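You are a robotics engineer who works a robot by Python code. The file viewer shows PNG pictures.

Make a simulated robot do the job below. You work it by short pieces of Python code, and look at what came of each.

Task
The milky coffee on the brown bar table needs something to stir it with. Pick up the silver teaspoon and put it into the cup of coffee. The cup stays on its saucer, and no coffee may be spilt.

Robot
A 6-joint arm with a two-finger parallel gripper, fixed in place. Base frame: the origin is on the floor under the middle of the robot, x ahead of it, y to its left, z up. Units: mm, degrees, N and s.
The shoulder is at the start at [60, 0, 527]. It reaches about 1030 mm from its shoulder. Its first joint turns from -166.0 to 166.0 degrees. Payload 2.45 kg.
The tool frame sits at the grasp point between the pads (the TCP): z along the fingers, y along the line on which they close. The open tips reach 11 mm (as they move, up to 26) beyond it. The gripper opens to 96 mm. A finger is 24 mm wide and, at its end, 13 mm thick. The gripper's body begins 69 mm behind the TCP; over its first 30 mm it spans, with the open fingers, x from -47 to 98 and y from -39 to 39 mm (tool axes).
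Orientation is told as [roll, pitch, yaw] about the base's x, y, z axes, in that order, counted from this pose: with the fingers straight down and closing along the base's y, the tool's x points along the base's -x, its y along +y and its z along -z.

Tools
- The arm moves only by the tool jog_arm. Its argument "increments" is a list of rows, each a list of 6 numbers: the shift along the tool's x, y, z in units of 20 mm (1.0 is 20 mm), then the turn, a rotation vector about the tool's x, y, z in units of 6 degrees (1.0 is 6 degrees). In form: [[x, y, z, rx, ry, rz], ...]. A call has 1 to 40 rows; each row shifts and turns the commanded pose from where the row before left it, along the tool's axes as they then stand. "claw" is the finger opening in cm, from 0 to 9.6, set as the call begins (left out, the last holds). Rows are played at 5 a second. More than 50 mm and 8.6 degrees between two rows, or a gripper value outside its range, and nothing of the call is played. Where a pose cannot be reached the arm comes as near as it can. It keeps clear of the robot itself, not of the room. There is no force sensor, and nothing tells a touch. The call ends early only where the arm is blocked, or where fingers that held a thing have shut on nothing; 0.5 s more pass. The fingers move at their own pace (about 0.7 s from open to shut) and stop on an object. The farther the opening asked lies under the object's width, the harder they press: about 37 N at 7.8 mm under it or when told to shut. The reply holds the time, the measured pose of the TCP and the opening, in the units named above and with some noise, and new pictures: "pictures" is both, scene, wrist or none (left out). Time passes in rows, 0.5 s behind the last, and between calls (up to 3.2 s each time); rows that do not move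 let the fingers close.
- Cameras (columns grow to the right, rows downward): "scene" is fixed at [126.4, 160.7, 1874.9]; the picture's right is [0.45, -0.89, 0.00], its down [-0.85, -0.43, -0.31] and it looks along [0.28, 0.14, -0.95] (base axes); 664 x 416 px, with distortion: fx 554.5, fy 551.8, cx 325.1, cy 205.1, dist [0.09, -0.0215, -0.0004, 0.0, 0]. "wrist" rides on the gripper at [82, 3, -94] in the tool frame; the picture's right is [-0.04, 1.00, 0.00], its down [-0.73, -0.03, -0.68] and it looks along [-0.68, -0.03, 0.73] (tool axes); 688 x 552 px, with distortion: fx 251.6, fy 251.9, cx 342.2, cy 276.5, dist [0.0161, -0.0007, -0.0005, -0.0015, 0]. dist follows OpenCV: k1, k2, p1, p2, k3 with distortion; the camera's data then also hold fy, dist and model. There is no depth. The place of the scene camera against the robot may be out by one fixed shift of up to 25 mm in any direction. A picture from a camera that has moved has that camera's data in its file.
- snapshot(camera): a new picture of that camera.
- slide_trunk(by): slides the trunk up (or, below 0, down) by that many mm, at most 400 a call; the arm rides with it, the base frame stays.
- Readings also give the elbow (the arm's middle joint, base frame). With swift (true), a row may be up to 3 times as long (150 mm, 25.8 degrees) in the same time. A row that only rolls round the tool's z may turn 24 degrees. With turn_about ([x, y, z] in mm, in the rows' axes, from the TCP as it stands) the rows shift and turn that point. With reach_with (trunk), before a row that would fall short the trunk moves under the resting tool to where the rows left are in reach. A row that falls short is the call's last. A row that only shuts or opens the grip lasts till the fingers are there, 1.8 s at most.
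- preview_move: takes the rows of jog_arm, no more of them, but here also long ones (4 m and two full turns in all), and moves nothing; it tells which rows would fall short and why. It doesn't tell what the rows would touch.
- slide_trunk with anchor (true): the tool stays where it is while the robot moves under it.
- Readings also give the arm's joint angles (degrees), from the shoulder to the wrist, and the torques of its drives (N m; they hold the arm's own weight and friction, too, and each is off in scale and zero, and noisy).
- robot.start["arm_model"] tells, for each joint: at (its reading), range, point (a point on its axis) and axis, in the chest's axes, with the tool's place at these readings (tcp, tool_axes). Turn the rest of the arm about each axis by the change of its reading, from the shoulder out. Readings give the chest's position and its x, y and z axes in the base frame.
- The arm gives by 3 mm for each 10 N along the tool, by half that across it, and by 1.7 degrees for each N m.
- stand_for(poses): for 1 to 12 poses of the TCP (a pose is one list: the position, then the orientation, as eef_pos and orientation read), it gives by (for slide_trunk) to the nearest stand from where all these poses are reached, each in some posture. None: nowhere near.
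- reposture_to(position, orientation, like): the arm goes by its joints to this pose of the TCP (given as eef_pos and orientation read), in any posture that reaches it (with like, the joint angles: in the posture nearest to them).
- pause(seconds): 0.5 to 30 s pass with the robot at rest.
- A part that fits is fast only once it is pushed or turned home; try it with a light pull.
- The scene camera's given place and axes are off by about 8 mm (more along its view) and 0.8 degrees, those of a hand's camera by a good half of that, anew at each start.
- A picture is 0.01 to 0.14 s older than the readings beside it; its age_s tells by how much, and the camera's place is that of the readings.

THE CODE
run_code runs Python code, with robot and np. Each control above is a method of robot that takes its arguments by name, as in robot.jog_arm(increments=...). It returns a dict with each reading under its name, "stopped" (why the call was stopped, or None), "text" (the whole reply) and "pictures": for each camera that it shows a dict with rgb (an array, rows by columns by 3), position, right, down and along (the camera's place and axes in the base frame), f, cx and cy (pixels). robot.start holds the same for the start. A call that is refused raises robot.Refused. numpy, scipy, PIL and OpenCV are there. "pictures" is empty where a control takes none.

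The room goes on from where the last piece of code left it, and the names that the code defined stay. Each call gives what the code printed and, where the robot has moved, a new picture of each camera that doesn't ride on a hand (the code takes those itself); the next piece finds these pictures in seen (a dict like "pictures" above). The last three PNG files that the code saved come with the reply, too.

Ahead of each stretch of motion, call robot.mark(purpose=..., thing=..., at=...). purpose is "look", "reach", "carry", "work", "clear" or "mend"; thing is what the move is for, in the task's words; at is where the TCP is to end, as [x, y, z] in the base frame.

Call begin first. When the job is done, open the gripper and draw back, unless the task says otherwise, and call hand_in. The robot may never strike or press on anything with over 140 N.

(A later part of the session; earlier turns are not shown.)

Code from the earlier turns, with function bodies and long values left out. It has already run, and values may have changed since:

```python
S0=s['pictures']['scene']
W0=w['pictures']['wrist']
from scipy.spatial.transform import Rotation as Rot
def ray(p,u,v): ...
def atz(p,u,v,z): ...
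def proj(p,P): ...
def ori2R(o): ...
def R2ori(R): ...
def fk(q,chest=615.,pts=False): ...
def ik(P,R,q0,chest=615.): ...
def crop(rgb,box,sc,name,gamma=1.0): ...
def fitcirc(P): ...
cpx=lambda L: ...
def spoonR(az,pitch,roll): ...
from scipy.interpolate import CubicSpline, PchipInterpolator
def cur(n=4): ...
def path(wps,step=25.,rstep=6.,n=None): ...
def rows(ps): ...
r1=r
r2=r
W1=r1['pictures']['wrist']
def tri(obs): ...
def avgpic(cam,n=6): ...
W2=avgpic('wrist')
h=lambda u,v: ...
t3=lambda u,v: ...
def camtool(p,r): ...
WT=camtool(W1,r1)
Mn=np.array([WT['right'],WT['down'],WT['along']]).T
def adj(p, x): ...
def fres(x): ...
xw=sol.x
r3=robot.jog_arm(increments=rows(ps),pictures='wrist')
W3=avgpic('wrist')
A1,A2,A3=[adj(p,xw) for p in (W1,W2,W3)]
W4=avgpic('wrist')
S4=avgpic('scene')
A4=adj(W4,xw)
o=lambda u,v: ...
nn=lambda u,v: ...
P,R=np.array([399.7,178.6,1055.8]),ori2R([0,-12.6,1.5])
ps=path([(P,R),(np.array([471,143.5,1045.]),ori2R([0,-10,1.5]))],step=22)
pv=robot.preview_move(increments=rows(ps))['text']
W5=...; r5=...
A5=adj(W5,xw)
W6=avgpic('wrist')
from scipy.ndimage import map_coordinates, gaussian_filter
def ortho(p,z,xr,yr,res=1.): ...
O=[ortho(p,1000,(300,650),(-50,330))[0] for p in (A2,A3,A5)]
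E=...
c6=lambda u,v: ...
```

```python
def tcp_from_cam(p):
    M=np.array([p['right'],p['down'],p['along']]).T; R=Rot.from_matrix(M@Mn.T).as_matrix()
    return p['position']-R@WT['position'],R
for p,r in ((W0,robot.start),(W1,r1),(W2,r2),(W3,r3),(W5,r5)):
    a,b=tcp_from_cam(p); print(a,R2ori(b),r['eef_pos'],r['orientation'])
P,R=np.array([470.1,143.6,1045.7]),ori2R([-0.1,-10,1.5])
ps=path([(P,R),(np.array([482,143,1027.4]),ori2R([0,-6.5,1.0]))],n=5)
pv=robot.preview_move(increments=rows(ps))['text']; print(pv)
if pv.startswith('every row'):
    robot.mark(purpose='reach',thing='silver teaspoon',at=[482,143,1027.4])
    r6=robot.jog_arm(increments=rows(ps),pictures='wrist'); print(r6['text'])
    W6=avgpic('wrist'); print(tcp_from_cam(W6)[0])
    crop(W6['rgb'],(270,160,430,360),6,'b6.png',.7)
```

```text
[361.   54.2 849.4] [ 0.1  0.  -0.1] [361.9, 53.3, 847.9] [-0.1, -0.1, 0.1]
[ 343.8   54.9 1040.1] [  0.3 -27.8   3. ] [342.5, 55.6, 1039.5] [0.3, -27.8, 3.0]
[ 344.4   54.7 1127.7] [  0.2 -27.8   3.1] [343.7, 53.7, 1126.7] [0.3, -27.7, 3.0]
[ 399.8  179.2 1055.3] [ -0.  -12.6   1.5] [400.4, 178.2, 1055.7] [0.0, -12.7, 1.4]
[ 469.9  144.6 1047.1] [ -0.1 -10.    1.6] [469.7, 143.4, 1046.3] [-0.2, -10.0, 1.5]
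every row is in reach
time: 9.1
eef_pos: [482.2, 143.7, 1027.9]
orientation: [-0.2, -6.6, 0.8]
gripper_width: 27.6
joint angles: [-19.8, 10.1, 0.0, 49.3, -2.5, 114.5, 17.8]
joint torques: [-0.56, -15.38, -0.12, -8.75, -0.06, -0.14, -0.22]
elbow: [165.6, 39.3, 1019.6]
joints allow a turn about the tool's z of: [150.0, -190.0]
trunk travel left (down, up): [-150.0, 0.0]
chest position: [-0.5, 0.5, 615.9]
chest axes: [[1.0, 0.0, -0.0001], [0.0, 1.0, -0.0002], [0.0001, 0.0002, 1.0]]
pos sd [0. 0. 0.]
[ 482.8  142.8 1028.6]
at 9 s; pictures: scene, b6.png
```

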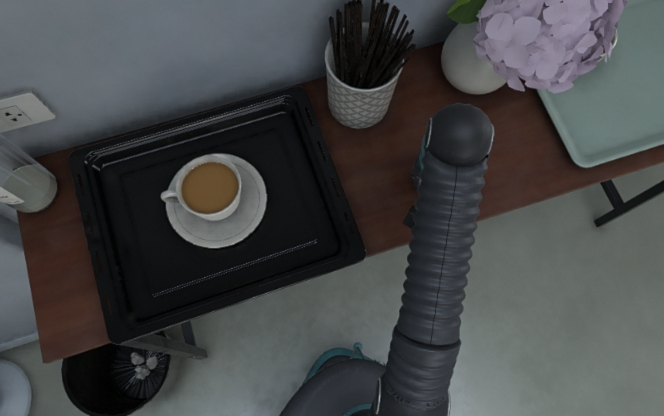

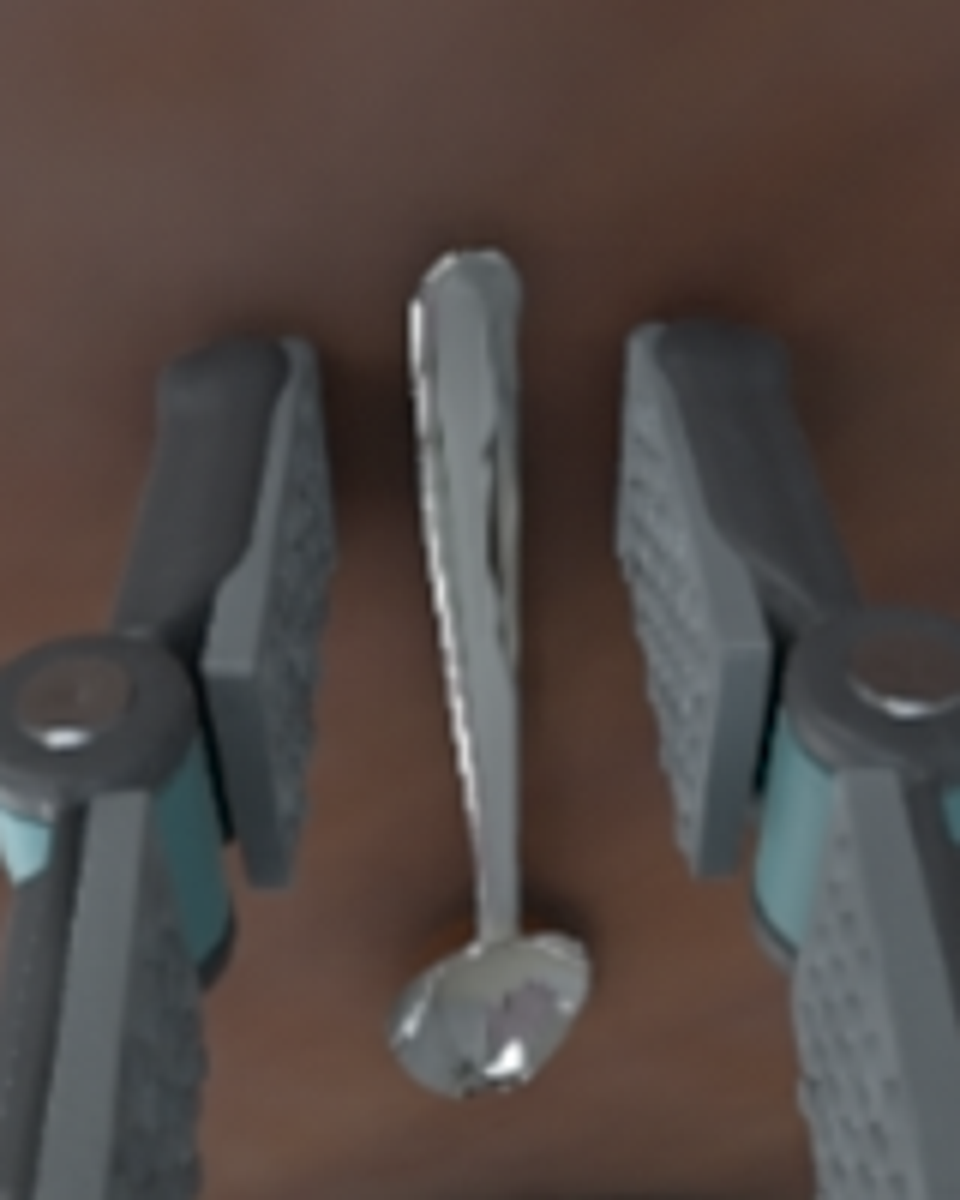

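```python
A6=adj(W6,xw)
for n,a,b in [('end',(452,225),(472,250)),('neck',(474,828),(500,938)),('tip',(462,968),(480,1097)),('bl',(374,910),(390,1035)),('br',(556,860),(591,972))]:
    print(n,tri([(A5,*c6(*a)),(A6,*c6(*b))]))
P6,R6=tcp_from_cam(W6); print([P6+R6@np.array([x,0,26.2]) for x in (12,-12)])
for z in (1001,1003,1005): print(atz(A5,*c6(452,225),z),atz(A6,*c6(472,250),z))
```

```text
end (array([477. , 143.2, 983.4]), array([0.1, 0.1]))
neck (array([ 514.8,  144.3, 1036.8]), array([0.2, 0.2]))
tip (array([ 535.5,  142.5, 1042.6]), array([0.6, 0.6]))
bl (array([ 520.1,  133.7, 1043.6]), array([0., 0.]))
br (array([ 561.6,  156.6, 1012.9]), array([0.4, 0.4]))
[array([ 473.8,  142.6, 1001.2]), array([ 497.7,  142.9, 1003.9])]
[ 464.5  143.1 1001. ] [ 465.7  142.9 1001. ]
[ 463.1  143.1 1003. ] [ 464.4  142.9 1003. ]
[ 461.7  143.  1005. ] [ 463.1  142.8 1005. ]
at 9 s; pictures: none, as the robot has not moved
```

```python
robot.mark(purpose='reach',thing='silver teaspoon',at=[482.3,143,1026.5])
r7=robot.jog_arm(increments=[[0,0,1.6/20,0,0,0],[0]*6,[0]*6],claw=0.2,pictures='wrist'); print(r7['text'])
W7=avgpic('wrist'); print(tcp_from_cam(W7)[0])
crop(W7['rgb'],(270,160,430,360),6,'b7.png',.7)
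```

```text
time: 9.8
eef_pos: [482.9, 142.0, 1026.8]
orientation: [-0.1, -6.4, 0.6]
gripper_width: 9.3
joint angles: [-19.6, 10.0, 0.0, 49.6, -2.4, 114.4, 17.8]
joint torques: [-0.71, -13.08, -0.15, -7.04, -0.07, -0.14, -0.21]
elbow: [166.3, 37.3, 1017.7]
joints allow a turn about the tool's z of: [150.0, -190.0]
trunk travel left (down, up): [-150.0, 0.0]
chest position: [-0.7, 0.5, 615.9]
chest axes: [[1.0, 0.0, 0.0001], [0.0, 1.0, -0.0001], [-0.0001, 0.0001, 1.0]]
pos sd [0. 0. 0.]
[ 482.3  140.9 1028. ]
at 10 s; pictures: scene, b7.png
```

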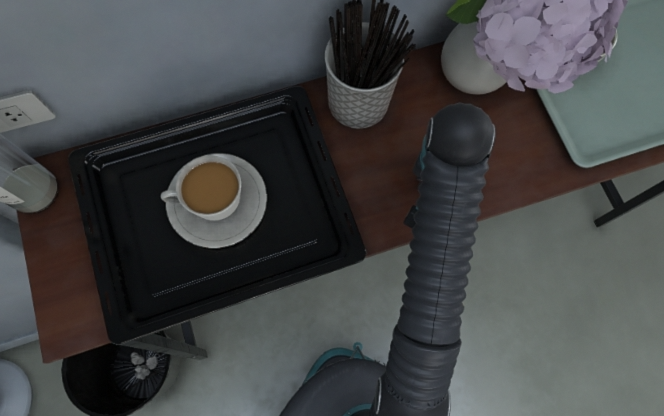

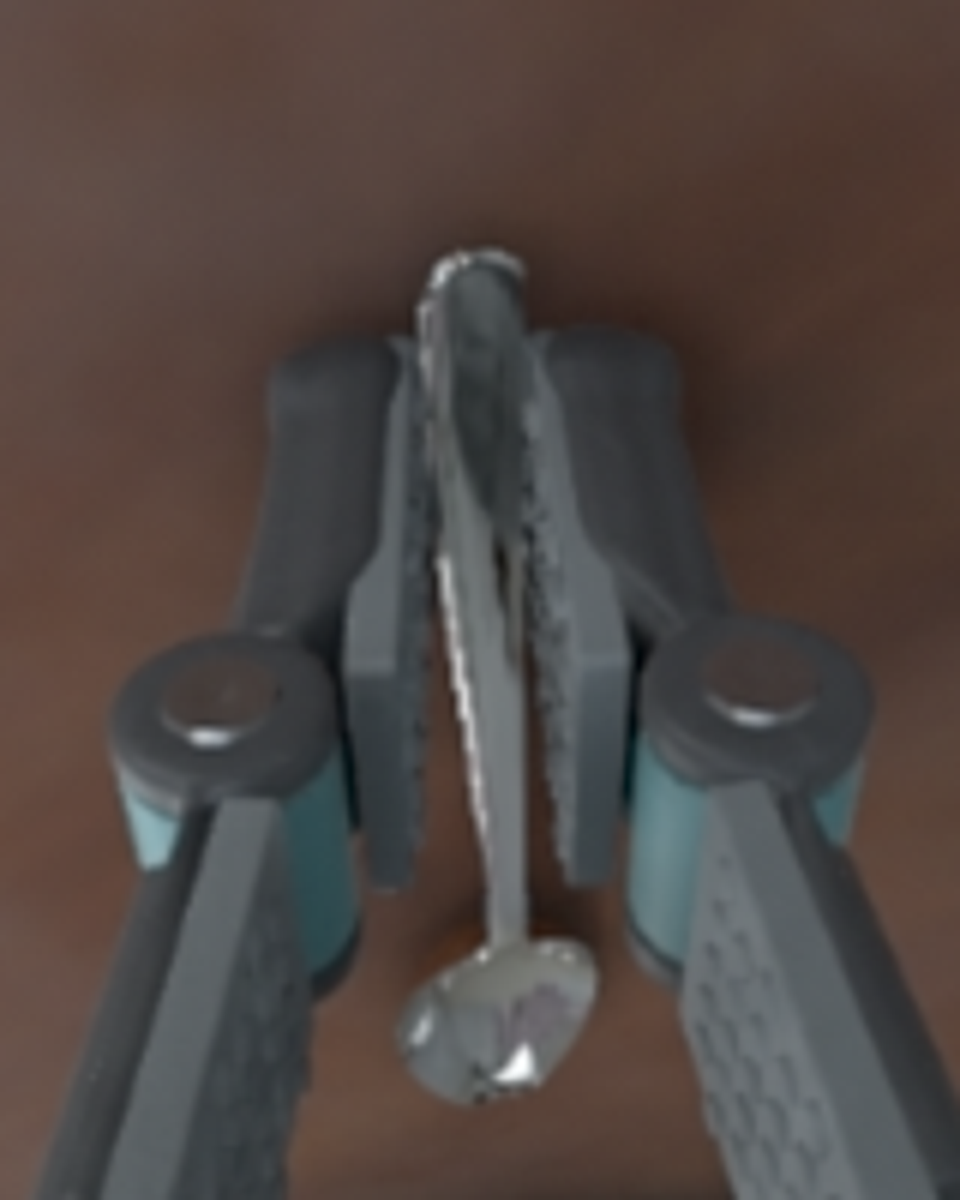

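```python
Pg,Rg=np.array([482.5,142,1027.2]),ori2R([-0.1,-6.45,0.65])
A7=adj(W7,xw); P7,R7=tcp_from_cam(W7)
sp={n:R7.T@(atz(A7,*c6(*uv),z)-P7) for n,uv,z in [('end',(478,250),1003.5),('neck',(510,945),1012),('tip',(490,1102),1009)]}
print(sp)
G=ori2R([0,-6.45,0])
Cc=np.array([303,438,1090.])
def pose_tip(tip,az,pitch,roll):
    R=spoonR(az,pitch,roll)@G; return np.array(tip,float)-R@sp['tip'],R
qg=np.array(r7['joint angles'])
for az in (-60,-70,-80,-90):
  for roll in (5,15):
    hh=np.array([np.cos(np.radians(az)),np.sin(np.radians(az)),0])
    for nm,tip,pit in (('hover',Cc+[0,0,25],62),('hover',Cc+[0,0,25],68),('final',Cc+20*hh+[0,0,-64],46)):
        p,R=pose_tip(tip,az,pit,roll); q,e=ik(p,R,[-50,0,0,60,-30,90,140],615.4); print(az,roll,nm,pit,p,q,round(e,1))
print('pot',[atz(S0,*t3(u,v),1000) for u,v in [(990,335),(1075,384),(1160,335)]],[atz(A5,*h(u,v),1000) for u,v in [(950,610),(1050,537),(1200,523)]])
```

```text
{'end': array([21.7,  0.9, 22.2]), 'neck': array([-70.5,   2.4,  24. ]), 'tip': array([-118.5,   -0.8,   32.4])}
-60 5 hover 62 [ 282.1  472.5 1231. ] [-45.3  24.2   0.   11.5  53.8 102.  142.8] 40.9
-60 5 hover 68 [ 288.2  461.8 1234.6] [-42.3  24.5   0.   11.5  59.5 100.  143. ] 26.9
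-60 5 final 46 [ 276.9  481.5 1126.4] [-52.2  27.4   0.   11.5  37.2 112.7 138.3] 7.0
-60 15 hover 62 [ 279.   471.2 1230.8] [-48.1  22.2   0.   11.5  43.6  98.1 144.6] 23.6
-60 15 hover 68 [ 285.2  460.5 1234.4] [-44.9  22.3   0.   11.5  49.5  96.2 145.3] 9.9
-60 15 final 46 [ 273.9  480.1 1126.1] [-55.2  15.    0.   33.4  26.6  97.3 134. ] 0.0
-70 5 hover 62 [ 288.4  475.6 1231. ] [-47.2  23.    0.   11.5  45.2  98.5 148.3] 32.1
-70 5 hover 68 [ 292.6  464.  1234.6] [-44.2  22.9   0.   11.5  50.6  96.5 148.2] 16.3
-70 5 final 46 [ 284.8  485.4 1126.4] [-53.7  26.8   0.   11.5  30.7 109.8 145. ] 1.5
-70 15 hover 62 [ 285.2  474.8 1230.8] [-51.2  21.2   0.   11.5  33.5  95.1 150.9] 17.3
-70 15 hover 68 [ 289.4  463.2 1234.4] [-48.1  21.    0.   11.5  38.9  93.  151.4] 1.7
-70 15 final 46 [ 281.6  484.6 1126.1] [-57.6  13.3   0.   36.   19.2  92.8 142.2] 0.0
-80 5 hover 62 [ 295.1  477.6 1231. ] [-49.8  21.9   0.   11.5  35.8  95.6 154.4] 24.9
-80 5 hover 68 [ 297.3  465.4 1234.6] [-47.   21.5   0.   11.5  40.5  93.4 154.2] 7.6
-80 5 final 46 [ 293.3  487.8 1126.4] [-55.4  21.1   0.   22.1  23.1 102.1 149.8] 0.0
-80 15 hover 62 [ 291.8  477.4 1230.8] [-54.9  20.4   0.   11.5  22.6  92.8 157.6] 12.9
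-80 15 hover 68 [ 294.   465.2 1234.4] [-52.1  13.7   0.   24.4  27.3  84.1 155.1] 0.0
-80 15 final 46 [ 290.   487.6 1126.1] [-60.1  12.6   0.   37.1  11.2  90.  151.4] 0.0
-90 5 hover 62 [ 302.1  478.3 1231. ] [-53.   21.    0.   11.5  25.4  93.3 161. ] 19.5
-90 5 hover 68 [ 302.1  466.  1234.6] [-50.7  20.4   0.   11.5  29.2  90.9 160.8] 1.0
-90 5 final 46 [ 302.1  488.7 1126.4] [-57.4  18.4   0.   26.7  15.7  97.5 157.1] 0.0
-90 15 hover 62 [ 298.8  478.7 1230.8] [-59.   20.1   0.   11.5  10.9  91.3 164.8] 10.8
-90 15 hover 68 [ 298.8  466.4 1234.4] [-56.9  10.9   0.   28.9  14.6  79.2 163.2] 0.0
-90 15 final 46 [ 298.8  489.1 1126.1] [-62.8  12.8   0.   36.8   3.   88.9 160.9] 0.0
pot [array([ 538.2,  361.2, 1000. ]), array([ 532.2,  303.2, 1000. ]), array([ 582.9,  272.8, 1000. ])] [array([ 588.7,  266.9, 1000. ]), array([ 533.6,  283.6, 1000. ]), array([ 526.7,  335.4, 1000. ])]
at 10 s; pictures: none, as the robot has not moved
```

```python
Pl,Rl=np.array([474,143,1060.]),ori2R([0,-15,0])
Pm,Rm=pose_tip([470,200,1075],-30,24,38)
Pa,Ra=pose_tip([318,352,1112],-66,62,30)
Ph,Rh=pose_tip([305,428,1106],-76,68,22)
for p,R in ((Pl,Rl),(Pm,Rm),(Pa,Ra),(Ph,Rh)): print(p,R2ori(R),R[:,2].round(2),ik(p,R,[-40,0,0,60,0,90,90],615.4))
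ps=path([(Pg,Rg),(Pl,Rl),(Pm,Rm),(Pa,Ra)],step=25,rstep=6.5)
rw=rows(ps); print(len(rw),np.max([np.linalg.norm(x[3:])*6 for x in rw]),robot.preview_move(increments=rw)['text'])
q=qg
for p,R in ps:
    q,e=ik(p,R,q,615.4); t=p+R@sp['tip']; print(p,q,round(e,1),'tip',t,'pot',round(np.linalg.norm(t[:2]-[575,318])))
```

```text
[ 474.  143. 1060.] [  0. -15.   0.] [ 0.3  0.  -1. ] (array([-21.9,   7. ,   0. ,  48.5,  -5.9, 110.4,  19.1]), np.float64(1.1575730105540235e-13))
[ 373.9  242.8 1138.4] [ 36.5  18.9 -34.2] [ 0.1  0.6 -0.8] (array([-19.4,  -0.8,   0. ,  51.4,  35.3, 103.5,  76.5]), np.float64(2.925723951657962e-13))
[ 292.8  387.  1227. ] [ 25.   56.3 -71.8] [ 0.2  0.8 -0.5] (array([-45.5,   0.8,   0. ,  42.3,  28.7,  82.8, 141.9]), np.float64(1.8794798164048422e-13))
[ 291.8  454.6 1225.2] [ 17.3  61.9 -81.1] [ 0.2  0.9 -0.5] (array([-53.1,   5.7,   0. ,  39.4,  24.1,  75.5, 152. ]), np.float64(1.3352401393438776e-12))
25 8.156230573524057 would fall short: row 7 (row 7: joint 5 at its end (1 is at the shoulder); short by 7.0 mm and 2.0 degrees; another posture of the arm reaches the last pose; with reach_with the robot looks for a place from which the rows are in reach)
[ 482.5  142.  1027.2] [-19.7  10.    0.   49.6  -2.4 114.4  17.9] 0.0 tip [ 603.9  142.6 1008.3] pot 178
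[ 480.9  142.1 1034.7] [-20.1   9.1   0.   49.5  -3.3 113.2  18. ] 0.0 tip [ 602.9  142.6 1020.5] pot 178
[ 478.6  142.3 1045.3] [-20.9   7.9   0.   49.6  -4.5 111.3  18.4] 0.0 tip [ 601.2  142.5 1038. ] pot 177
[ 475.4  142.8 1056.7] [-21.7   7.    0.   49.1  -5.7 110.1  18.9] 0.0 tip [ 598.3  142.3 1055.4] pot 177
[ 471.   143.7 1065.3] [-22.    7.4   0.   46.9  -5.8 111.6  19.6] 0.0 tip [ 593.9  142.2 1064.5] pot 177
[ 465.4  146.  1073.5] [-22.1   8.1   0.   44.3  -4.9 113.7  21.1] 0.0 tip [ 588.2  142.5 1071.8] pot 176
[ 458.6  150.2 1081.5] [-21.9   8.2   0.   42.7  -2.7 115.   23.8] 1.8 tip [ 581.2  143.4 1077.8] pot 175
[ 450.5  156.3 1089. ] [-21.4   7.5   0.   42.8   0.9 115.   27.9] 6.1 tip [ 572.6  145.2 1082. ] pot 173
[ 441.3  164.5 1095.9] [-20.6   6.8   0.   42.9   5.7 115.   33.2] 8.4 tip [ 562.4  148.2 1084.1] pot 170
[ 431.1  174.7 1102.3] [-19.7   6.3   0.   42.7  11.5 115.   39.7] 7.9 tip [ 550.5  152.6 1084. ] pot 167
[ 420.1  186.5 1108.5] [-18.8   6.    0.   42.2  17.7 115.   47.1] 3.9 tip [ 536.9  158.8 1082.3] pot 164
[ 408.7  199.6 1114.7] [-18.    5.    0.   43.2  23.8 113.6  54.8] 0.0 tip [ 521.7  166.8 1079.5] pot 160
[ 397.1  213.5 1121.3] [-17.8   2.7   0.   46.8  28.8 110.   61.9] 0.0 tip [ 505.4  176.6 1076.6] pot 158
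[ 385.7  227.6 1128.8] [-18.2   0.6   0.   49.8  32.7 106.4  68.9] 0.0 tip [ 488.4  187.6 1074.7] pot 157
[ 374.8  241.5 1137.5] [-19.3  -0.8   0.   51.4  35.1 103.7  75.8] 0.0 tip [ 471.5  199.  1074.8] pot 158
[ 364.5  255.6 1147.2] [-21.   -1.5   0.   51.6  36.6 101.6  82.9] 0.0 tip [ 454.7  211.1 1076.8] pot 161
[ 354.4  270.7 1157.2] [-23.2  -2.    0.   51.6  37.5  99.2  90. ] 0.0 tip [ 437.6  225.1 1079.2] pot 166
[ 344.7  286.5 1167.3] [-25.7  -2.4   0.   51.4  37.9  96.6  97.3] 0.0 tip [ 420.4  240.7 1082.1] pot 173
[ 335.4  302.6 1177.2] [-28.4  -2.6   0.   50.9  37.6  94.  104.5] 0.0 tip [ 403.3  257.2 1085.5] pot 182
[ 326.7  318.5 1186.9] [-31.4  -2.5   0.   50.1  36.9  91.4 111.5] 0.0 tip [ 386.8  274.2 1089.3] pot 193
[ 318.8  333.8 1196. ] [-34.4  -2.2   0.   49.1  35.7  89.1 118.2] 0.0 tip [ 371.2  291.  1093.5] pot 206
[ 311.6  348.1 1204.4] [-37.3  -1.8   0.   47.8  34.3  87.  124.5] 0.0 tip [ 356.8  306.9 1097.8] pot 218
[ 305.3  360.9 1211.8] [-39.9  -1.1   0.   46.3  32.7  85.4 130.2] 0.0 tip [ 344.   321.5 1102.1] pot 231
[ 300.   371.8 1218.2] [-42.3  -0.4   0.   44.8  31.1  84.1 135.1] 0.0 tip [ 333.   334.2 1106.1] pot 243
[ 295.8  380.7 1223.3] [-44.1   0.3   0.   43.4  29.7  83.3 139.1] 0.0 tip [ 324.3  344.5 1109.5] pot 252
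[ 292.8  387.  1227. ] [-45.5   0.8   0.   42.3  28.7  82.8 141.9] 0.0 tip [ 318.  352. 1112.] pot 259
at 10 s; pictures: scene
```

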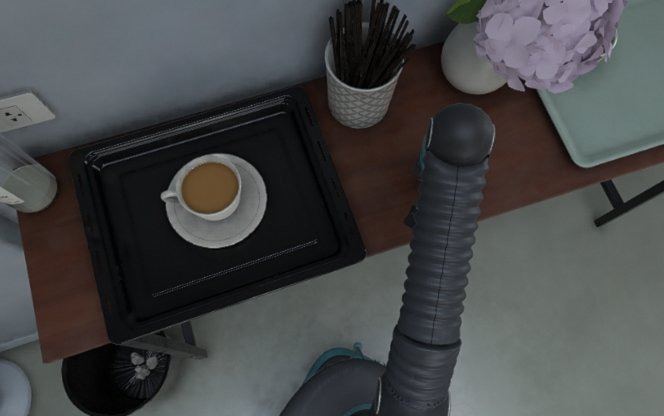

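```python
def jpath(wps,q0,n):
    qs=[];q=q0
    for p,R in wps:
        q,e=ik(p,R,q,615.4); assert e<.5,e; qs.append(q)
    Ps=np.array([w[0] for w in wps]); Rs=Rot.from_matrix([w[1] for w in wps])
    d=[max(np.linalg.norm(Ps[i+1]-Ps[i])/22,np.degrees((Rs[i].inv()*Rs[i+1]).magnitude())/6.5) for i in range(len(wps)-1)]
    T=np.r_[0,np.cumsum(d)]; u=np.linspace(0,1,n+1); s=np.clip((0.3*u+0.7*(3*u**2-2*u**3))*T[-1],0,T[-1])
    Q=PchipInterpolator(T,np.array(qs))(s)
    return [fk(q,615.4) for q in Q],Q
Pa,Ra=pose_tip([325,350,1112],-66,60,28)
ps,Q=jpath([(Pg,Rg),(Pl,Rl),(Pa,Ra)],qg,22)
rw=rows(ps); print(len(rw),np.max([np.linalg.norm(x[3:])*6 for x in rw]),robot.preview_move(increments=rw)['text'])
for (p,R),q in zip(ps,Q):
    t=p+R@sp['tip']; print(p,q,'tip',t,'pot',round(np.linalg.norm(t[:2]-[575,318])),'cam',p+R@[98,0,-69])
def camat(p,R):
    c=dict(adj(WT,xw)); c['position']=p+R@c['position']
    for k in ('right','down','along'): c[k]=R@c[k]
    return c
print(proj(camat(Pa,Ra),[Cc+[49*np.cos(a),49*np.sin(a),0] for a in np.arange(8)*np.pi/4]))
```

```text
22 10.070087191198471 every row is in reach
[ 482.5  142.  1027.2] [-19.7  10.    0.   49.6  -2.4 114.4  17.9] tip [ 603.9  142.6 1008.3] pot 178 cam [ 377.4  140.9 1084.8]
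[ 480.6  141.5 1034.5] [-20.1   9.3   0.   49.3  -3.3 113.5  18. ] tip [ 602.5  141.9 1019.8] pot 178 cam [ 373.6  140.7 1088.5]
[ 477.3  140.3 1045.8] [-20.8   8.2   0.   49.   -4.7 112.3  18.3] tip [ 599.9  140.  1037.2] pot 180 cam [ 367.8  140.2 1094.3]
[ 474.3  141.2 1057.6] [-21.6   7.2   0.   48.6  -5.8 110.9  18.9] tip [ 597.1  140.4 1055.4] pot 179 cam [ 362.3  141.5 1100.2]
[ 474.   148.6 1064.6] [-22.5   6.8   0.   48.1  -5.9 109.5  19.8] tip [ 596.8  148.1 1067. ] pot 171 cam [ 360.5  147.8 1103.1]
[ 473.7  157.7 1072.1] [-23.7   6.5   0.   47.5  -5.9 107.9  21.2] tip [ 596.4  156.8 1079.1] pot 163 cam [ 358.9  156.4 1106.2]
[ 473.1  168.1 1080.4] [-24.9   6.2   0.   46.9  -5.7 106.3  23.5] tip [ 595.3  165.5 1092.3] pot 154 cam [ 356.9  167.1 1109.9]
[ 471.7  179.8 1089.6] [-26.2   5.9   0.   46.2  -5.5 104.5  26.6] tip [ 593.3  173.9 1106. ] pot 145 cam [ 354.5  180.2 1114.6]
[ 469.5  192.7 1099.3] [-27.6   5.7   0.   45.5  -5.  102.6  30.6] tip [ 590.2  181.8 1119.5] pot 137 cam [ 351.6  195.6 1120.3]
[ 466.1  206.8 1109.5] [-29.1   5.4   0.   44.7  -4.4 100.8  35.7] tip [ 585.6  189.3 1132. ] pot 129 cam [ 347.9  213.5 1127.6]
[ 461.3  222.2 1120. ] [-30.6   5.2   0.   44.   -3.4  98.9  41.9] tip [ 579.3  196.4 1142.5] pot 122 cam [ 343.2  233.7 1136.9]
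[ 454.9  238.6 1130.6] [-32.1   5.    0.   43.2  -2.   97.1  49. ] tip [ 570.9  203.6 1150.2] pot 114 cam [ 337.6  255.5 1148.7]
[ 446.4  256.  1141.1] [-33.6   4.8   0.   42.4  -0.2  95.5  57.1] tip [ 560.2  211.5 1154.3] pot 108 cam [ 330.8  278.2 1163.4]
[ 435.9  274.  1151.5] [-35.1   4.7   0.   41.6   2.   93.9  65.9] tip [ 546.6  220.8 1154.4] pot 101 cam [ 322.9  300.7 1181.1]
[ 423.3  292.2 1161.7] [-36.6   4.5   0.   40.8   4.7  92.5  75.4] tip [ 529.9  232.2 1150.5] pot 97 cam [ 314.3  321.8 1201.7]
[ 408.6  310.1 1171.6] [-38.    4.5   0.   40.    7.8  91.3  85.3] tip [ 509.6  246.1 1143.6] pot 97 cam [ 305.3  340.4 1224.3]
[ 392.2  327.3 1181.3] [-39.3   4.4   0.   39.3  11.2  90.3  95.3] tip [ 485.6  262.3 1135. ] pot 105 cam [ 296.7  355.6 1248. ]
[ 374.6  343.  1190.7] [-40.5   4.3   0.   38.7  14.7  89.5 105.2] tip [ 458.2  280.3 1126.2] pot 123 cam [ 289.   367.1 1271.1]
[ 356.4  356.9 1199.6] [-41.6   4.3   0.   38.   18.4  88.9 114.7] tip [ 428.3  298.6 1118.8] pot 148 cam [ 282.7  375.  1292.3]
[ 338.6  368.5 1207.8] [-42.6   4.3   0.   37.5  21.9  88.4 123.4] tip [ 397.6  315.9 1113.8] pot 177 cam [ 277.9  380.1 1310.5]
[ 322.4  377.7 1215.2] [-43.4   4.3   0.   37.1  25.1  88.1 130.9] tip [ 368.5  330.8 1111.5] pot 207 cam [ 274.4  383.  1324.9]
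[ 308.7  384.3 1221.2] [-44.1   4.3   0.   36.7  27.8  87.8 137. ] tip [ 343.5  342.3 1111.2] pot 233 cam [ 272.1  384.7 1335.4]
[ 298.8  388.6 1225.6] [-44.5   4.3   0.   36.5  29.7  87.7 141.3] tip [ 325.  350. 1112.] pot 252 cam [ 270.7  385.5 1342.1]
[[366.8 257.4]
 [352.4 227. ]
 [320.7 213.1]
 [287.8 223.6]
 [272.7 254.9]
 [287.  289. ]
 [322.6 303.2]
 [355.6 289. ]]
at 10 s; pictures: scene
```

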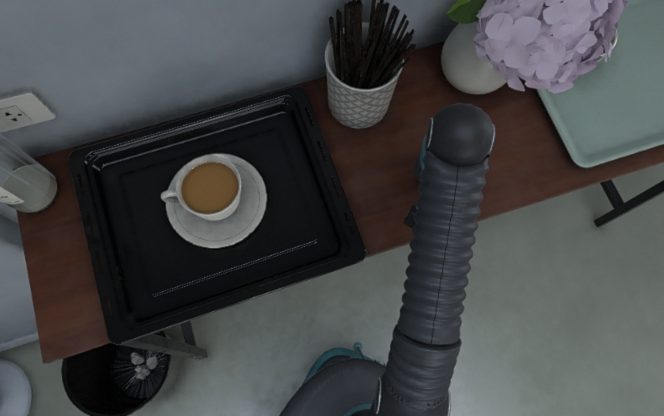

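```python
Pm,Rm=pose_tip([478,205,1095],-28,19,40)
Ph,Rh=pose_tip([305,428,1106],-76,66,20)
ps,Q=jpath([(Pg,Rg),(Pl,Rl),(Pm,Rm),(Ph,Rh)],qg,28)
for (p,R),q in zip(ps,Q):
    t=p+R@sp['tip']; print(p,q,'tip',t,'pot',round(np.linalg.norm(t[:2]-[575,318])),'cup',round(np.linalg.norm(t[:2]-Cc[:2])),proj(camat(p,R),Cc)[0])
```

```text
[ 482.5  142.  1027.2] [-19.7  10.    0.   49.6  -2.4 114.4  17.9] tip [ 603.9  142.6 1008.3] pot 178 cup 422 [-845.8  604.8]
[ 481.1  142.1 1033.9] [-20.2   9.4   0.   49.3  -3.3 113.6  18. ] tip [ 603.   142.6 1018.9] pot 178 cup 421 [-854.6  598. ]
[ 478.8  142.7 1043.4] [-20.9   8.6   0.   48.9  -4.5 112.4  18.2] tip [ 601.3  143.  1033.8] pot 177 cup 419 [-839.   586.5]
[ 475.9  143.2 1054.1] [-21.6   7.6   0.   48.6  -5.6 111.2  18.7] tip [ 598.6  143.1 1050.4] pot 176 cup 418 [-731.3  558.6]
[ 473.1  142.8 1062.2] [-21.9   6.8   0.   48.5  -5.8 110.2  19.4] tip [ 596.   141.6 1062.7] pot 178 cup 417 [-475.8  500.4]
[ 469.   144.6 1069.3] [-21.8   5.9   0.   48.5  -4.9 109.2  20.9] tip [ 591.8  141.6 1072.5] pot 177 cup 414 [665.7 158.1]
[ 462.4  150.5 1076.7] [-21.8   5.    0.   48.5  -2.6 108.4  23.5] tip [ 585.   144.8 1081.5] pot 173 cup 407 [11566.6 -4185.7]
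[ 453.2  160.5 1084.5] [-21.7   4.    0.   48.6   1.  107.6  27.3] tip [ 575.6  151.3 1088.9] pot 167 cup 396 [ 848354.7 -429678.4]
[ 441.2  174.2 1093.2] [-21.6   3.    0.   48.7   5.8 106.8  32.3] tip [ 563.2  160.7 1094.7] pot 158 cup 380 [-6256460.8  4197186.3]
[ 426.7  190.3 1103.1] [-21.5   2.    0.   48.8  11.6 106.1  38.5] tip [ 548.1  172.1 1098.8] pot 148 cup 362 [-777.2 1261.4]
[ 410.9  207.1 1114.2] [-21.4   1.1   0.   48.9  17.7 105.4  45.5] tip [ 530.9  184.4 1101.1] pot 141 cup 341 [1023.1 -582.3]
[ 395.3  222.5 1126. ] [-21.3   0.4   0.   49.   23.6 104.7  53.2] tip [ 512.7  195.7 1101.8] pot 137 cup 320 [ 693.5 -347.7]
[ 382.5  235.1 1137. ] [-21.2  -0.2   0.   49.1  28.6 103.9  61. ] tip [ 495.7  204.  1100.9] pot 139 cup 303 [ 528.8 -212.6]
[ 375.4  243.5 1145.4] [-21.1  -0.5   0.   49.1  31.7 102.9  68.7] tip [ 482.8  207.2 1098.1] pot 144 cup 293 [ 443.6 -153.1]
[ 376.5  247.2 1149.5] [-21.1  -0.6   0.   49.1  32.5 101.7  75.7] tip [ 476.9  203.5 1093.6] pot 151 cup 292 [ 390.4 -154.5]
[ 378.5  252.9 1153.4] [-21.7  -0.5   0.   48.8  32.5 100.3  82.6] tip [ 471.2  203.  1090.2] pot 155 cup 289 [ 338.7 -145.7]
[ 378.4  262.9 1158.7] [-23.   -0.2   0.   48.2  32.4  98.7  89.5] tip [ 463.4  209.  1088.3] pot 156 cup 280 [ 293.2 -105. ]
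[ 376.2  276.4 1165.2] [-24.9   0.2   0.   47.2  32.3  97.   96.4] tip [ 453.6  220.7 1087.9] pot 156 cup 264 [261.4 -46.3]
[ 372.1  292.9 1172.4] [-27.3   0.8   0.   46.   32.   95.3 103.3] tip [ 442.2  236.9 1088.5] pot 156 cup 245 [244.4  17.1]
[ 366.3  311.4 1180. ] [-30.1   1.5   0.   44.6  31.6  93.5 109.9] tip [ 429.1  256.6 1089.8] pot 158 cup 221 [239.6  76.8]
[ 358.9  331.2 1187.6] [-33.1   2.4   0.   43.1  31.1  91.7 116.4] tip [ 414.8  278.6 1091.7] pot 165 cup 195 [243.3 129.5]
[ 350.3  351.5 1194.9] [-36.2   3.3   0.   41.5  30.5  89.9 122.6] tip [ 399.3  301.8 1093.9] pot 176 cup 167 [252.7 174.5]
[ 340.8  371.7 1201.7] [-39.3   4.3   0.   39.9  29.7  88.2 128.5] tip [ 383.3  325.2 1096.2] pot 192 cup 138 [265.5 212.3]
[ 330.9  391.  1207.7] [-42.3   5.3   0.   38.4  28.8  86.5 133.9] tip [ 367.1  347.9 1098.5] pot 210 cup 111 [280.1 243.9]
[ 321.1  409.  1212.8] [-45.1   6.3   0.   36.9  27.9  85.  138.9] tip [ 351.4  369.1 1100.6] pot 229 cup 84 [295.3 270.3]
[ 311.9  425.2 1216.9] [-47.7   7.2   0.   35.6  27.   83.6 143.2] tip [ 336.7  388.3 1102.4] pot 248 cup 60 [310.4 292.1]
[ 303.6  439.1 1220.2] [-49.9   8.    0.   34.5  26.2  82.4 146.9] tip [ 323.8  404.8 1104. ] pot 266 cup 39 [324.3 309.8]
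[ 296.7  450.3 1222.6] [-51.6   8.7   0.   33.6  25.4  81.5 149.9] tip [ 313.   418.2 1105.2] pot 280 cup 22 [336.4 323.7]
[ 291.5  458.6 1224.2] [-52.9   9.2   0.   33.   24.8  80.7 152.1] tip [ 305.  428. 1106.] pot 292 cup 10 [345.7 333.7]
at 10 s; pictures: none, as the robot has not moved
```

```python
Pm,Rm=fk([-25,1.5,0,47,19,102,62],615.4)
Pa,Ra=fk([-37,2.5,0,42,29,89,124],615.4)
ps,Q=jpath([(Pg,Rg),(Pl,Rl),(Pm,Rm),(Pa,Ra)],qg,22)
rw=rows(ps); mr=np.max([np.linalg.norm(x[3:])*6 for x in rw]); pv=robot.preview_move(increments=rw)['text']; print(len(rw),mr,pv)
T=np.array([p+R@sp['tip'] for p,R in ps]); dpot=np.linalg.norm(T[:,:2]-[575,318],axis=1).min(); print(T,dpot,proj(camat(Pa,Ra),Cc))
if pv.startswith('every row') and mr<8.5 and dpot>125:
    robot.mark(purpose='carry',thing='silver teaspoon',at=[float(x) for x in Pa.round()])
    r8=robot.jog_arm(increments=rw,pictures='wrist'); print(r8['text'])
    W8=avgpic('wrist'); S8=avgpic('scene'); print(tcp_from_cam(W8)[0],Pa,R2ori(Ra))
    crop(W8['rgb'],(0,0,688,552),2,'a8.png',.8); crop(W8['rgb'],(170,90,430,360),4,'b8.png',.8)
```

```text
22 8.173893653220798 every row is in reach
[[ 603.9  142.6 1008.3]
 [ 603.   142.  1019.3]
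 [ 601.1  141.4 1035.1]
 [ 598.3  141.5 1052.7]
 [ 594.7  143.9 1066.7]
 [ 588.8  148.5 1079.4]
 [ 580.2  155.  1090.5]
 [ 568.8  163.2 1099. ]
 [ 555.2  172.5 1104.4]
 [ 540.5  182.2 1106.9]
 [ 526.6  191.2 1106.9]
 [ 516.6  197.9 1105.6]
 [ 507.6  204.7 1104. ]
 [ 496.7  213.6 1102.4]
 [ 484.3  224.  1101. ]
 [ 470.9  235.3 1099.7]
 [ 457.   247.1 1098.7]
 [ 443.3  258.7 1097.9]
 [ 430.2  269.8 1097.4]
 [ 418.4  279.8 1097.2]
 [ 408.3  288.3 1097.1]
 [ 400.3  295.2 1097.1]
 [ 394.8  300.  1097.2]] 130.5415638539287 [[254.  177.5]]
time: 10.6
eef_pos: [478.9, 142.3, 1044.3]
orientation: [-0.3, -11.6, 0.8]
gripper_width: 2.0
joint angles: [-20.9, 8.4, 0.0, 48.9, -4.6, 111.9, 18.1]
joint torques: [-0.41, -14.72, 0.0, -8.54, -0.13, -0.41, -0.15]
elbow: [154.3, 36.2, 1020.4]
joints allow a turn about the tool's z of: [150.0, -190.0]
trunk travel left (down, up): [-150.0, 0.0]
chest position: [-0.5, 0.5, 615.8]
chest axes: [[1.0, 0.0, -0.0001], [0.0, 1.0, -0.0002], [0.0001, 0.0002, 1.0]]
stopped in row 3: the held thing left the tool; the commanded pose is now the measured one
pos sd [0. 0. 0.]
pos sd [0. 0. 0.]
[ 478.5  143.5 1045.4] [ 346.4  350.3 1198.3] [ 34.3  43.4 -60.8]
at 11 s; pictures: scene, a8.png, b8.png
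```

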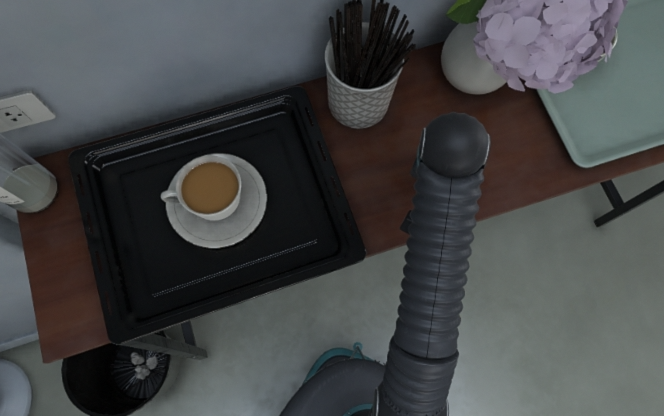

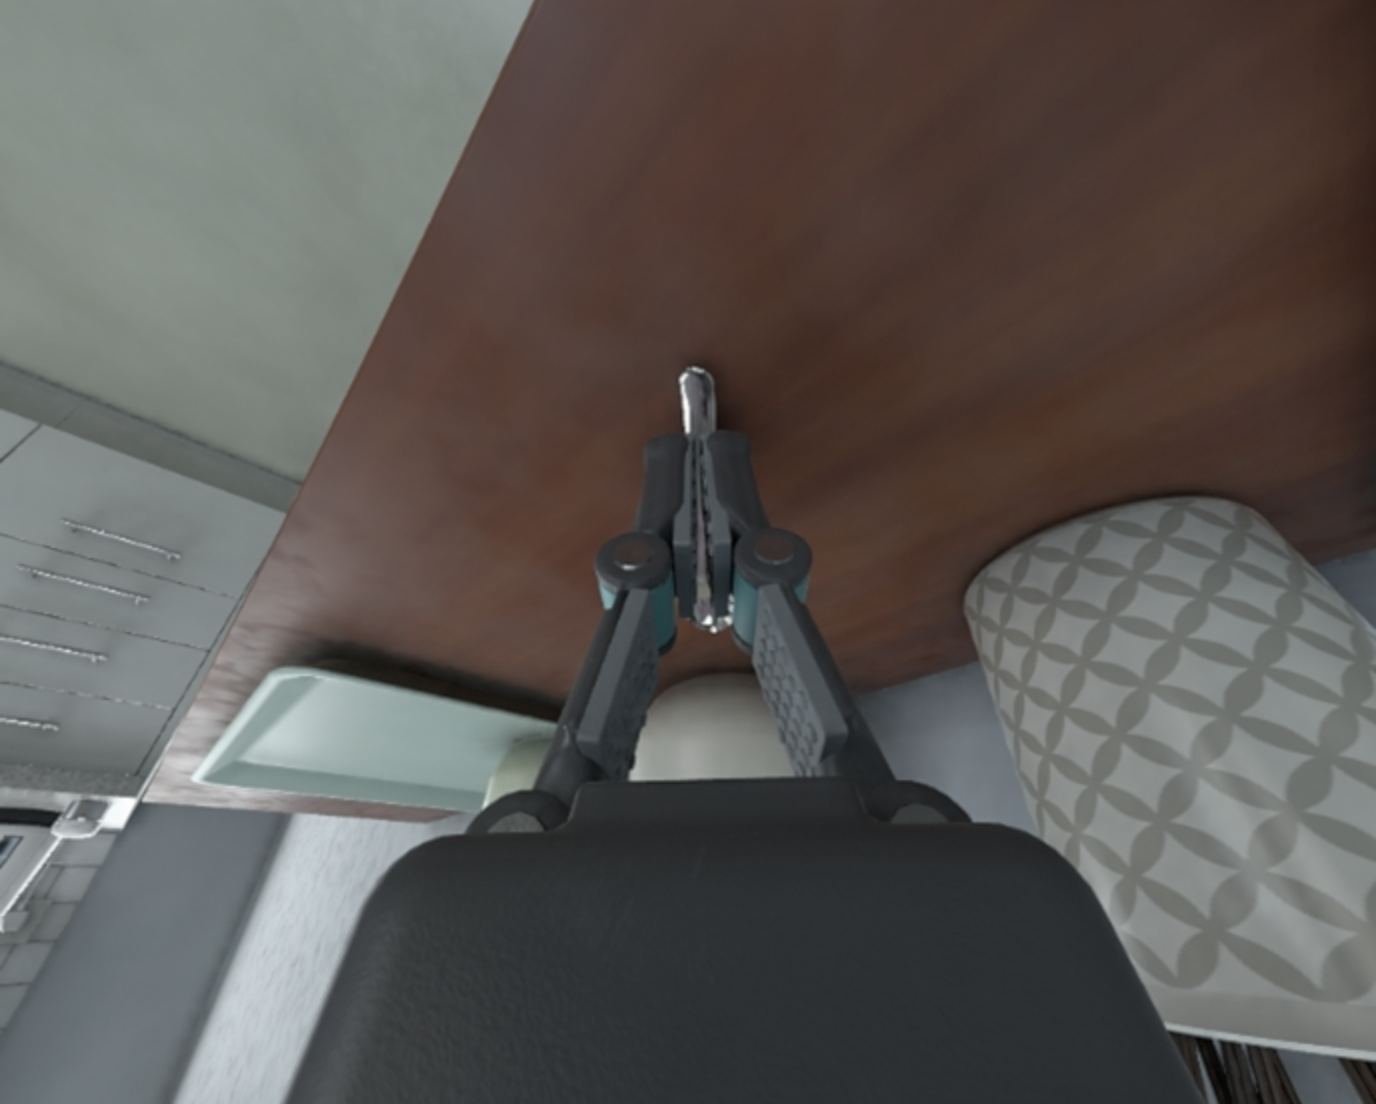

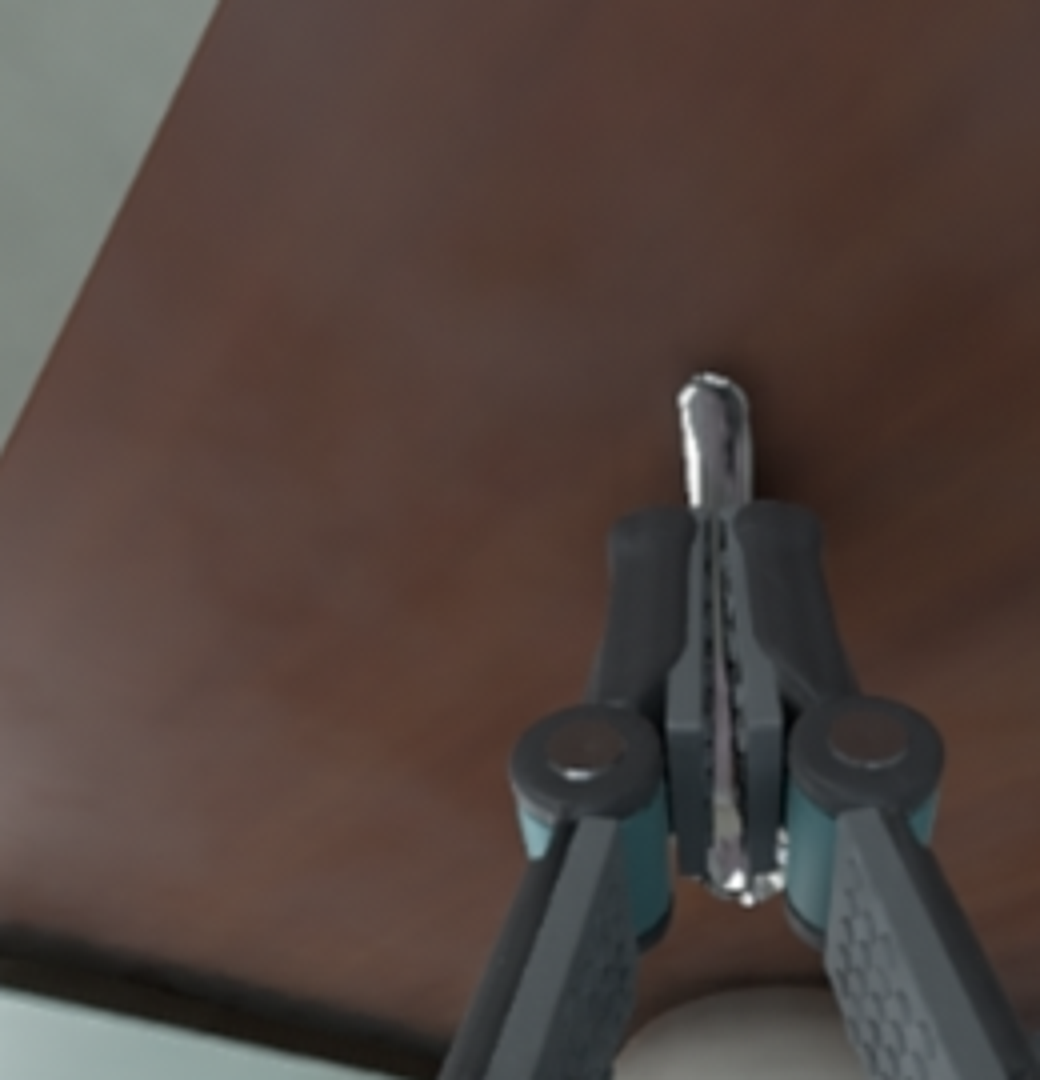

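```python
def aty(p,u,v,y):
    o,d=ray(p,u,v); return o+d*(y-o[1])/d[1]
a1=lambda u,v:(434.5+u/10,214.5+v/10); a2=lambda u,v:(414.5+u/9,119.5+v/9)
print('near lower edge W1')
for uv,hw in [((870,168),3),((810,195),4.6),((715,262),4.7),((650,325),4.6),((600,372),4.4),((555,430),4.2),((520,485),3.8),((455,565),3.3),((395,635),2.6),((325,700),2.2)]:
    print(aty(A1,*a1(*uv),179.4-hw)-[382.8,0,1000])
print('far top edge W1')
for uv,hw in [((962,190),4),((880,243),4.7),((800,305),4.7),((700,395),4.5),((610,485),4.1),((520,575),3.4),((430,665),2.7),((345,735),2.2)]:
    print(aty(A1,*a1(*uv),179.4+hw)-[382.8,0,1000])
print('W2 near / far')
for uv,hw in [((655,185),4.6),((590,265),4.7),((520,400),4.4),((450,550),3.7),((390,690),2.7),((345,775),2.2)]:
    print(aty(A2,*a2(*uv),179.4-hw)-[382.8,0,1000])
for uv,hw in [((770,165),4.6),((690,270),4.7),((600,415),4.4),((510,570),3.7),((430,715),2.7),((375,805),2.2)]:
    print(aty(A2,*a2(*uv),179.4+hw)-[382.8,0,1000])
W8=avgpic('wrist'); A8=adj(W8,xw)
print(atz(A8,169.5+710/4,89.5+372/4,1003),atz(A8,169.5+720/4,89.5+500/4,1002),atz(A8,169.5+745/4,89.5+905/4,1009))
crop(W8['rgb'],(300,170,400,330),7,'b8.png',.7)
```

```text
near lower edge W1
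[  1.1 176.4   1.5]
[  4.9 174.8   1.5]
[ 15.2 174.7   1.3]
[ 23.6 174.8   2.4]
[ 30.7 175.    3. ]
[ 38.  175.2   4.8]
[ 44.7 175.6   6.9]
[ 56.9 176.1   9.6]
[ 69.5 176.8  11.8]
[ 84.4 177.2  13.4]
far top edge W1
[  2.4 183.4   2.7]
[ 11.3 184.1   2. ]
[ 20.2 184.1   2.6]
[ 32.6 183.9   4.3]
[ 45.1 183.5   7. ]
[ 58.6 182.8  10. ]
[ 73.9 182.1  13.4]
[ 90.  181.6  15.4]
W2 near / far
[  7.4 174.8   1. ]
[ 17.7 174.7  -0.4]
[ 32.3 175.    1.9]
[ 50.  175.7   5.5]
[ 68.2 176.7   9.8]
[ 82.  177.2  11.6]
[  5.3 184.    1.2]
[ 17.6 184.1   0.5]
[ 33.7 183.8   2.7]
[ 52.  183.1   6.6]
[ 70.4 182.1  11.7]
[ 84.6 181.6  14.2]
pos sd [0. 0. 0.]
[ 462.4  143.3 1003. ] [ 484.6  144.4 1002. ] [ 603.3  149.3 1009. ]
at 11 s; pictures: b8.png
```

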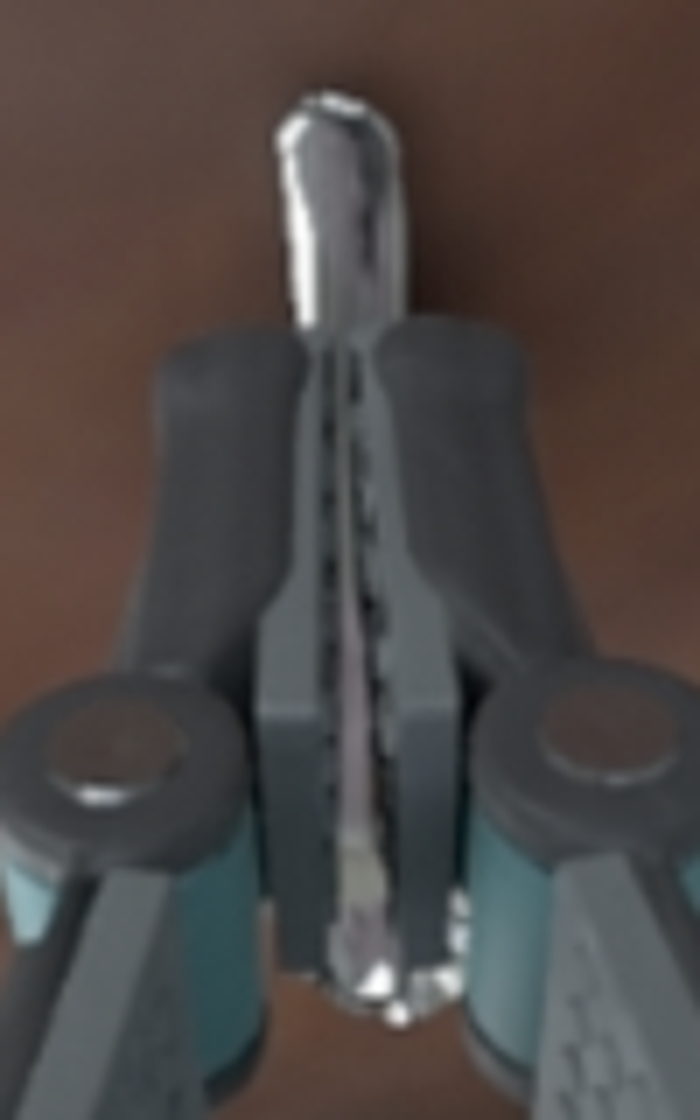

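```python
P,R=np.array([478.7,143,1044.6]),ori2R([-0.2,-11.6,0.8])
ps=path([(P,R),(np.array([496,144.7,1040.]),ori2R([0,-10,1.8])),(np.array([506,145.2,1027.2]),ori2R([0,-7,2.4]))],n=7)
q=qg
for p,r in ps:
    q,e=ik(p,r,q,615.4); print(p,q,round(e,1))
pv=robot.preview_move(increments=rows(ps))['text']; print(pv)
if pv.startswith('every row'):
    robot.mark(purpose='mend',thing='silver teaspoon',at=[506,145.2,1027.2])
    r9=robot.jog_arm(increments=rows(ps),claw=2.6,pictures='wrist'); print(r9['text'])
    W9=avgpic('wrist'); print(tcp_from_cam(W9)[0])
    crop(W9['rgb'],(270,140,430,360),5,'b9.png',.7)
```

```text
[ 478.7  143.  1044.6] [-20.9   8.1   0.   49.4  -4.5 111.6  18.1] 0.0
[ 481.8  143.3 1044.4] [-20.8   8.7   0.   48.7  -4.3 111.9  17.8] 0.0
[ 487.   143.9 1043.5] [-20.5   9.7   0.   47.4  -4.  112.4  17.3] 0.0
[ 492.7  144.5 1041.6] [-20.1  10.9   0.   46.1  -3.6 113.1  16.8] 0.0
[ 497.8  144.8 1038.9] [-19.7  12.    0.   44.9  -3.2 113.8  16.3] 0.0
[ 501.9  145.1 1034.6] [-19.4  12.9   0.   44.3  -2.8 114.5  15.9] 0.0
[ 504.6  145.2 1030. ] [-19.1  13.6   0.   44.1  -2.4 115.   15.6] 0.0
[ 506.   145.2 1027.2] [-19.   13.7   0.   44.5  -2.2 115.   15.5] 0.7
every row is in reach
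time: 12.5
eef_pos: [507.3, 144.4, 1025.8]
orientation: [0.0, -7.0, 2.4]
gripper_width: 26.0
joint angles: [-18.9, 14.0, 0.0, 43.9, -2.3, 115.4, 15.4]
joint torques: [-0.94, -15.87, -0.12, -6.97, 0.31, 0.15, -0.16]
elbow: [192.6, 45.9, 1010.2]
joints allow a turn about the tool's z of: [150.0, -180.0]
trunk travel left (down, up): [-150.0, 0.0]
chest position: [-0.6, 0.4, 616.0]
chest axes: [[1.0, 0.0, 0.0], [0.0, 1.0, 0.0], [0.0, 0.0, 1.0]]
pos sd [0. 0. 0.]
[ 506.2  144.8 1027. ]
at 12 s; pictures: scene, b9.png
```

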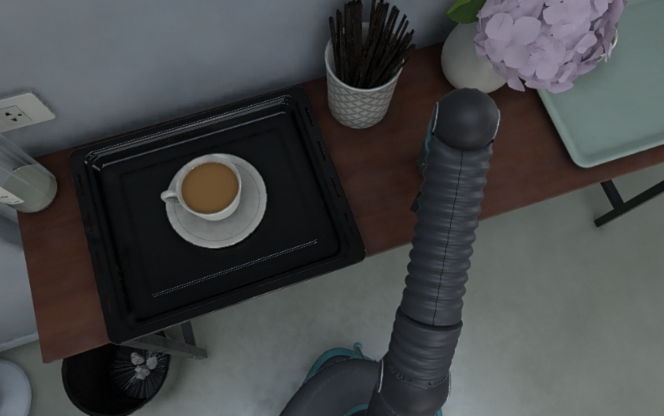

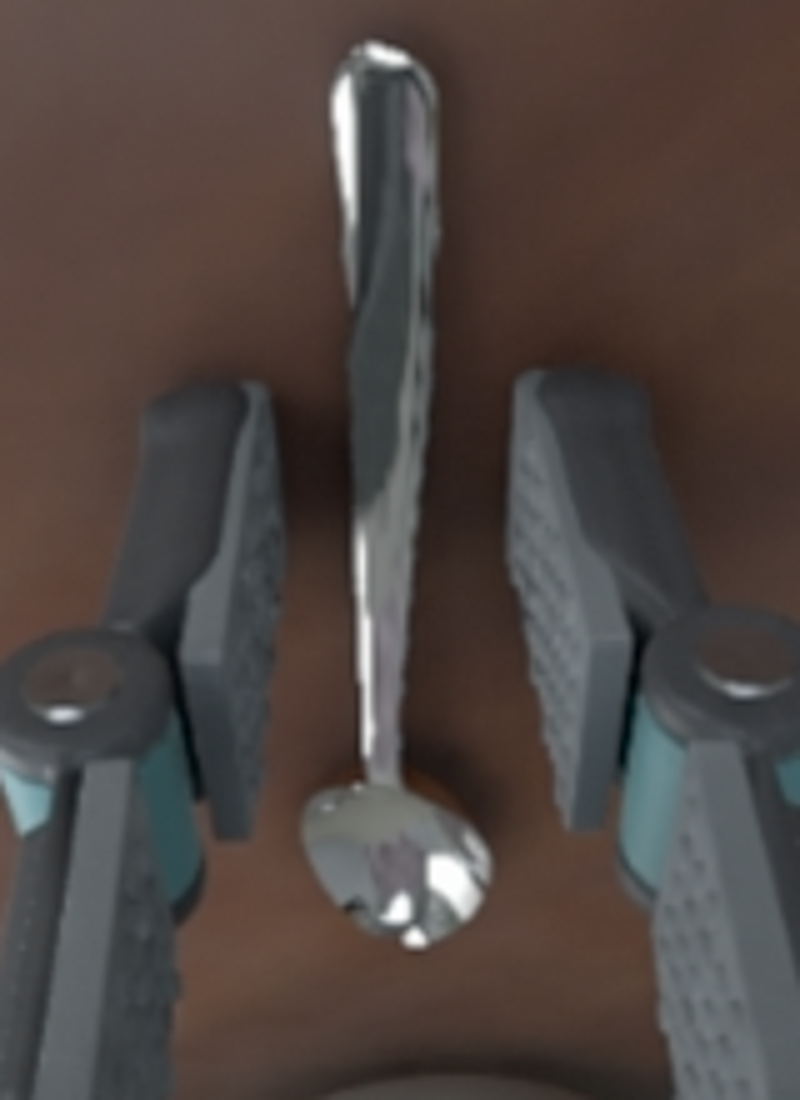

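```python
robot.mark(purpose='mend',thing='silver teaspoon',at=[506,145,1027])
r10=robot.jog_arm(increments=[[0]*6],claw=0,pictures='wrist'); print(r10['text'])
W10=avgpic('wrist'); print(tcp_from_cam(W10)[0])
crop(W10['rgb'],(270,140,430,360),5,'b10.png',.7)
```

```text
time: 13.4
eef_pos: [507.1, 144.7, 1025.3]
orientation: [-0.1, -7.0, 2.3]
gripper_width: 8.0
joint angles: [-18.9, 14.0, 0.0, 44.0, -2.3, 115.3, 15.5]
joint torques: [-0.2, -15.44, -0.16, -7.73, -0.06, -0.15, -0.19]
elbow: [192.6, 45.9, 1010.2]
joints allow a turn about the tool's z of: [150.0, -180.0]
trunk travel left (down, up): [-150.0, 0.0]
chest position: [-0.6, 0.5, 615.8]
chest axes: [[1.0, 0.0001, 0.0], [-0.0001, 1.0, -0.0001], [0.0, 0.0001, 1.0]]
pos sd [0. 0. 0.]
[ 506.   145.1 1026.5]
at 13 s; pictures: scene, b10.png
```

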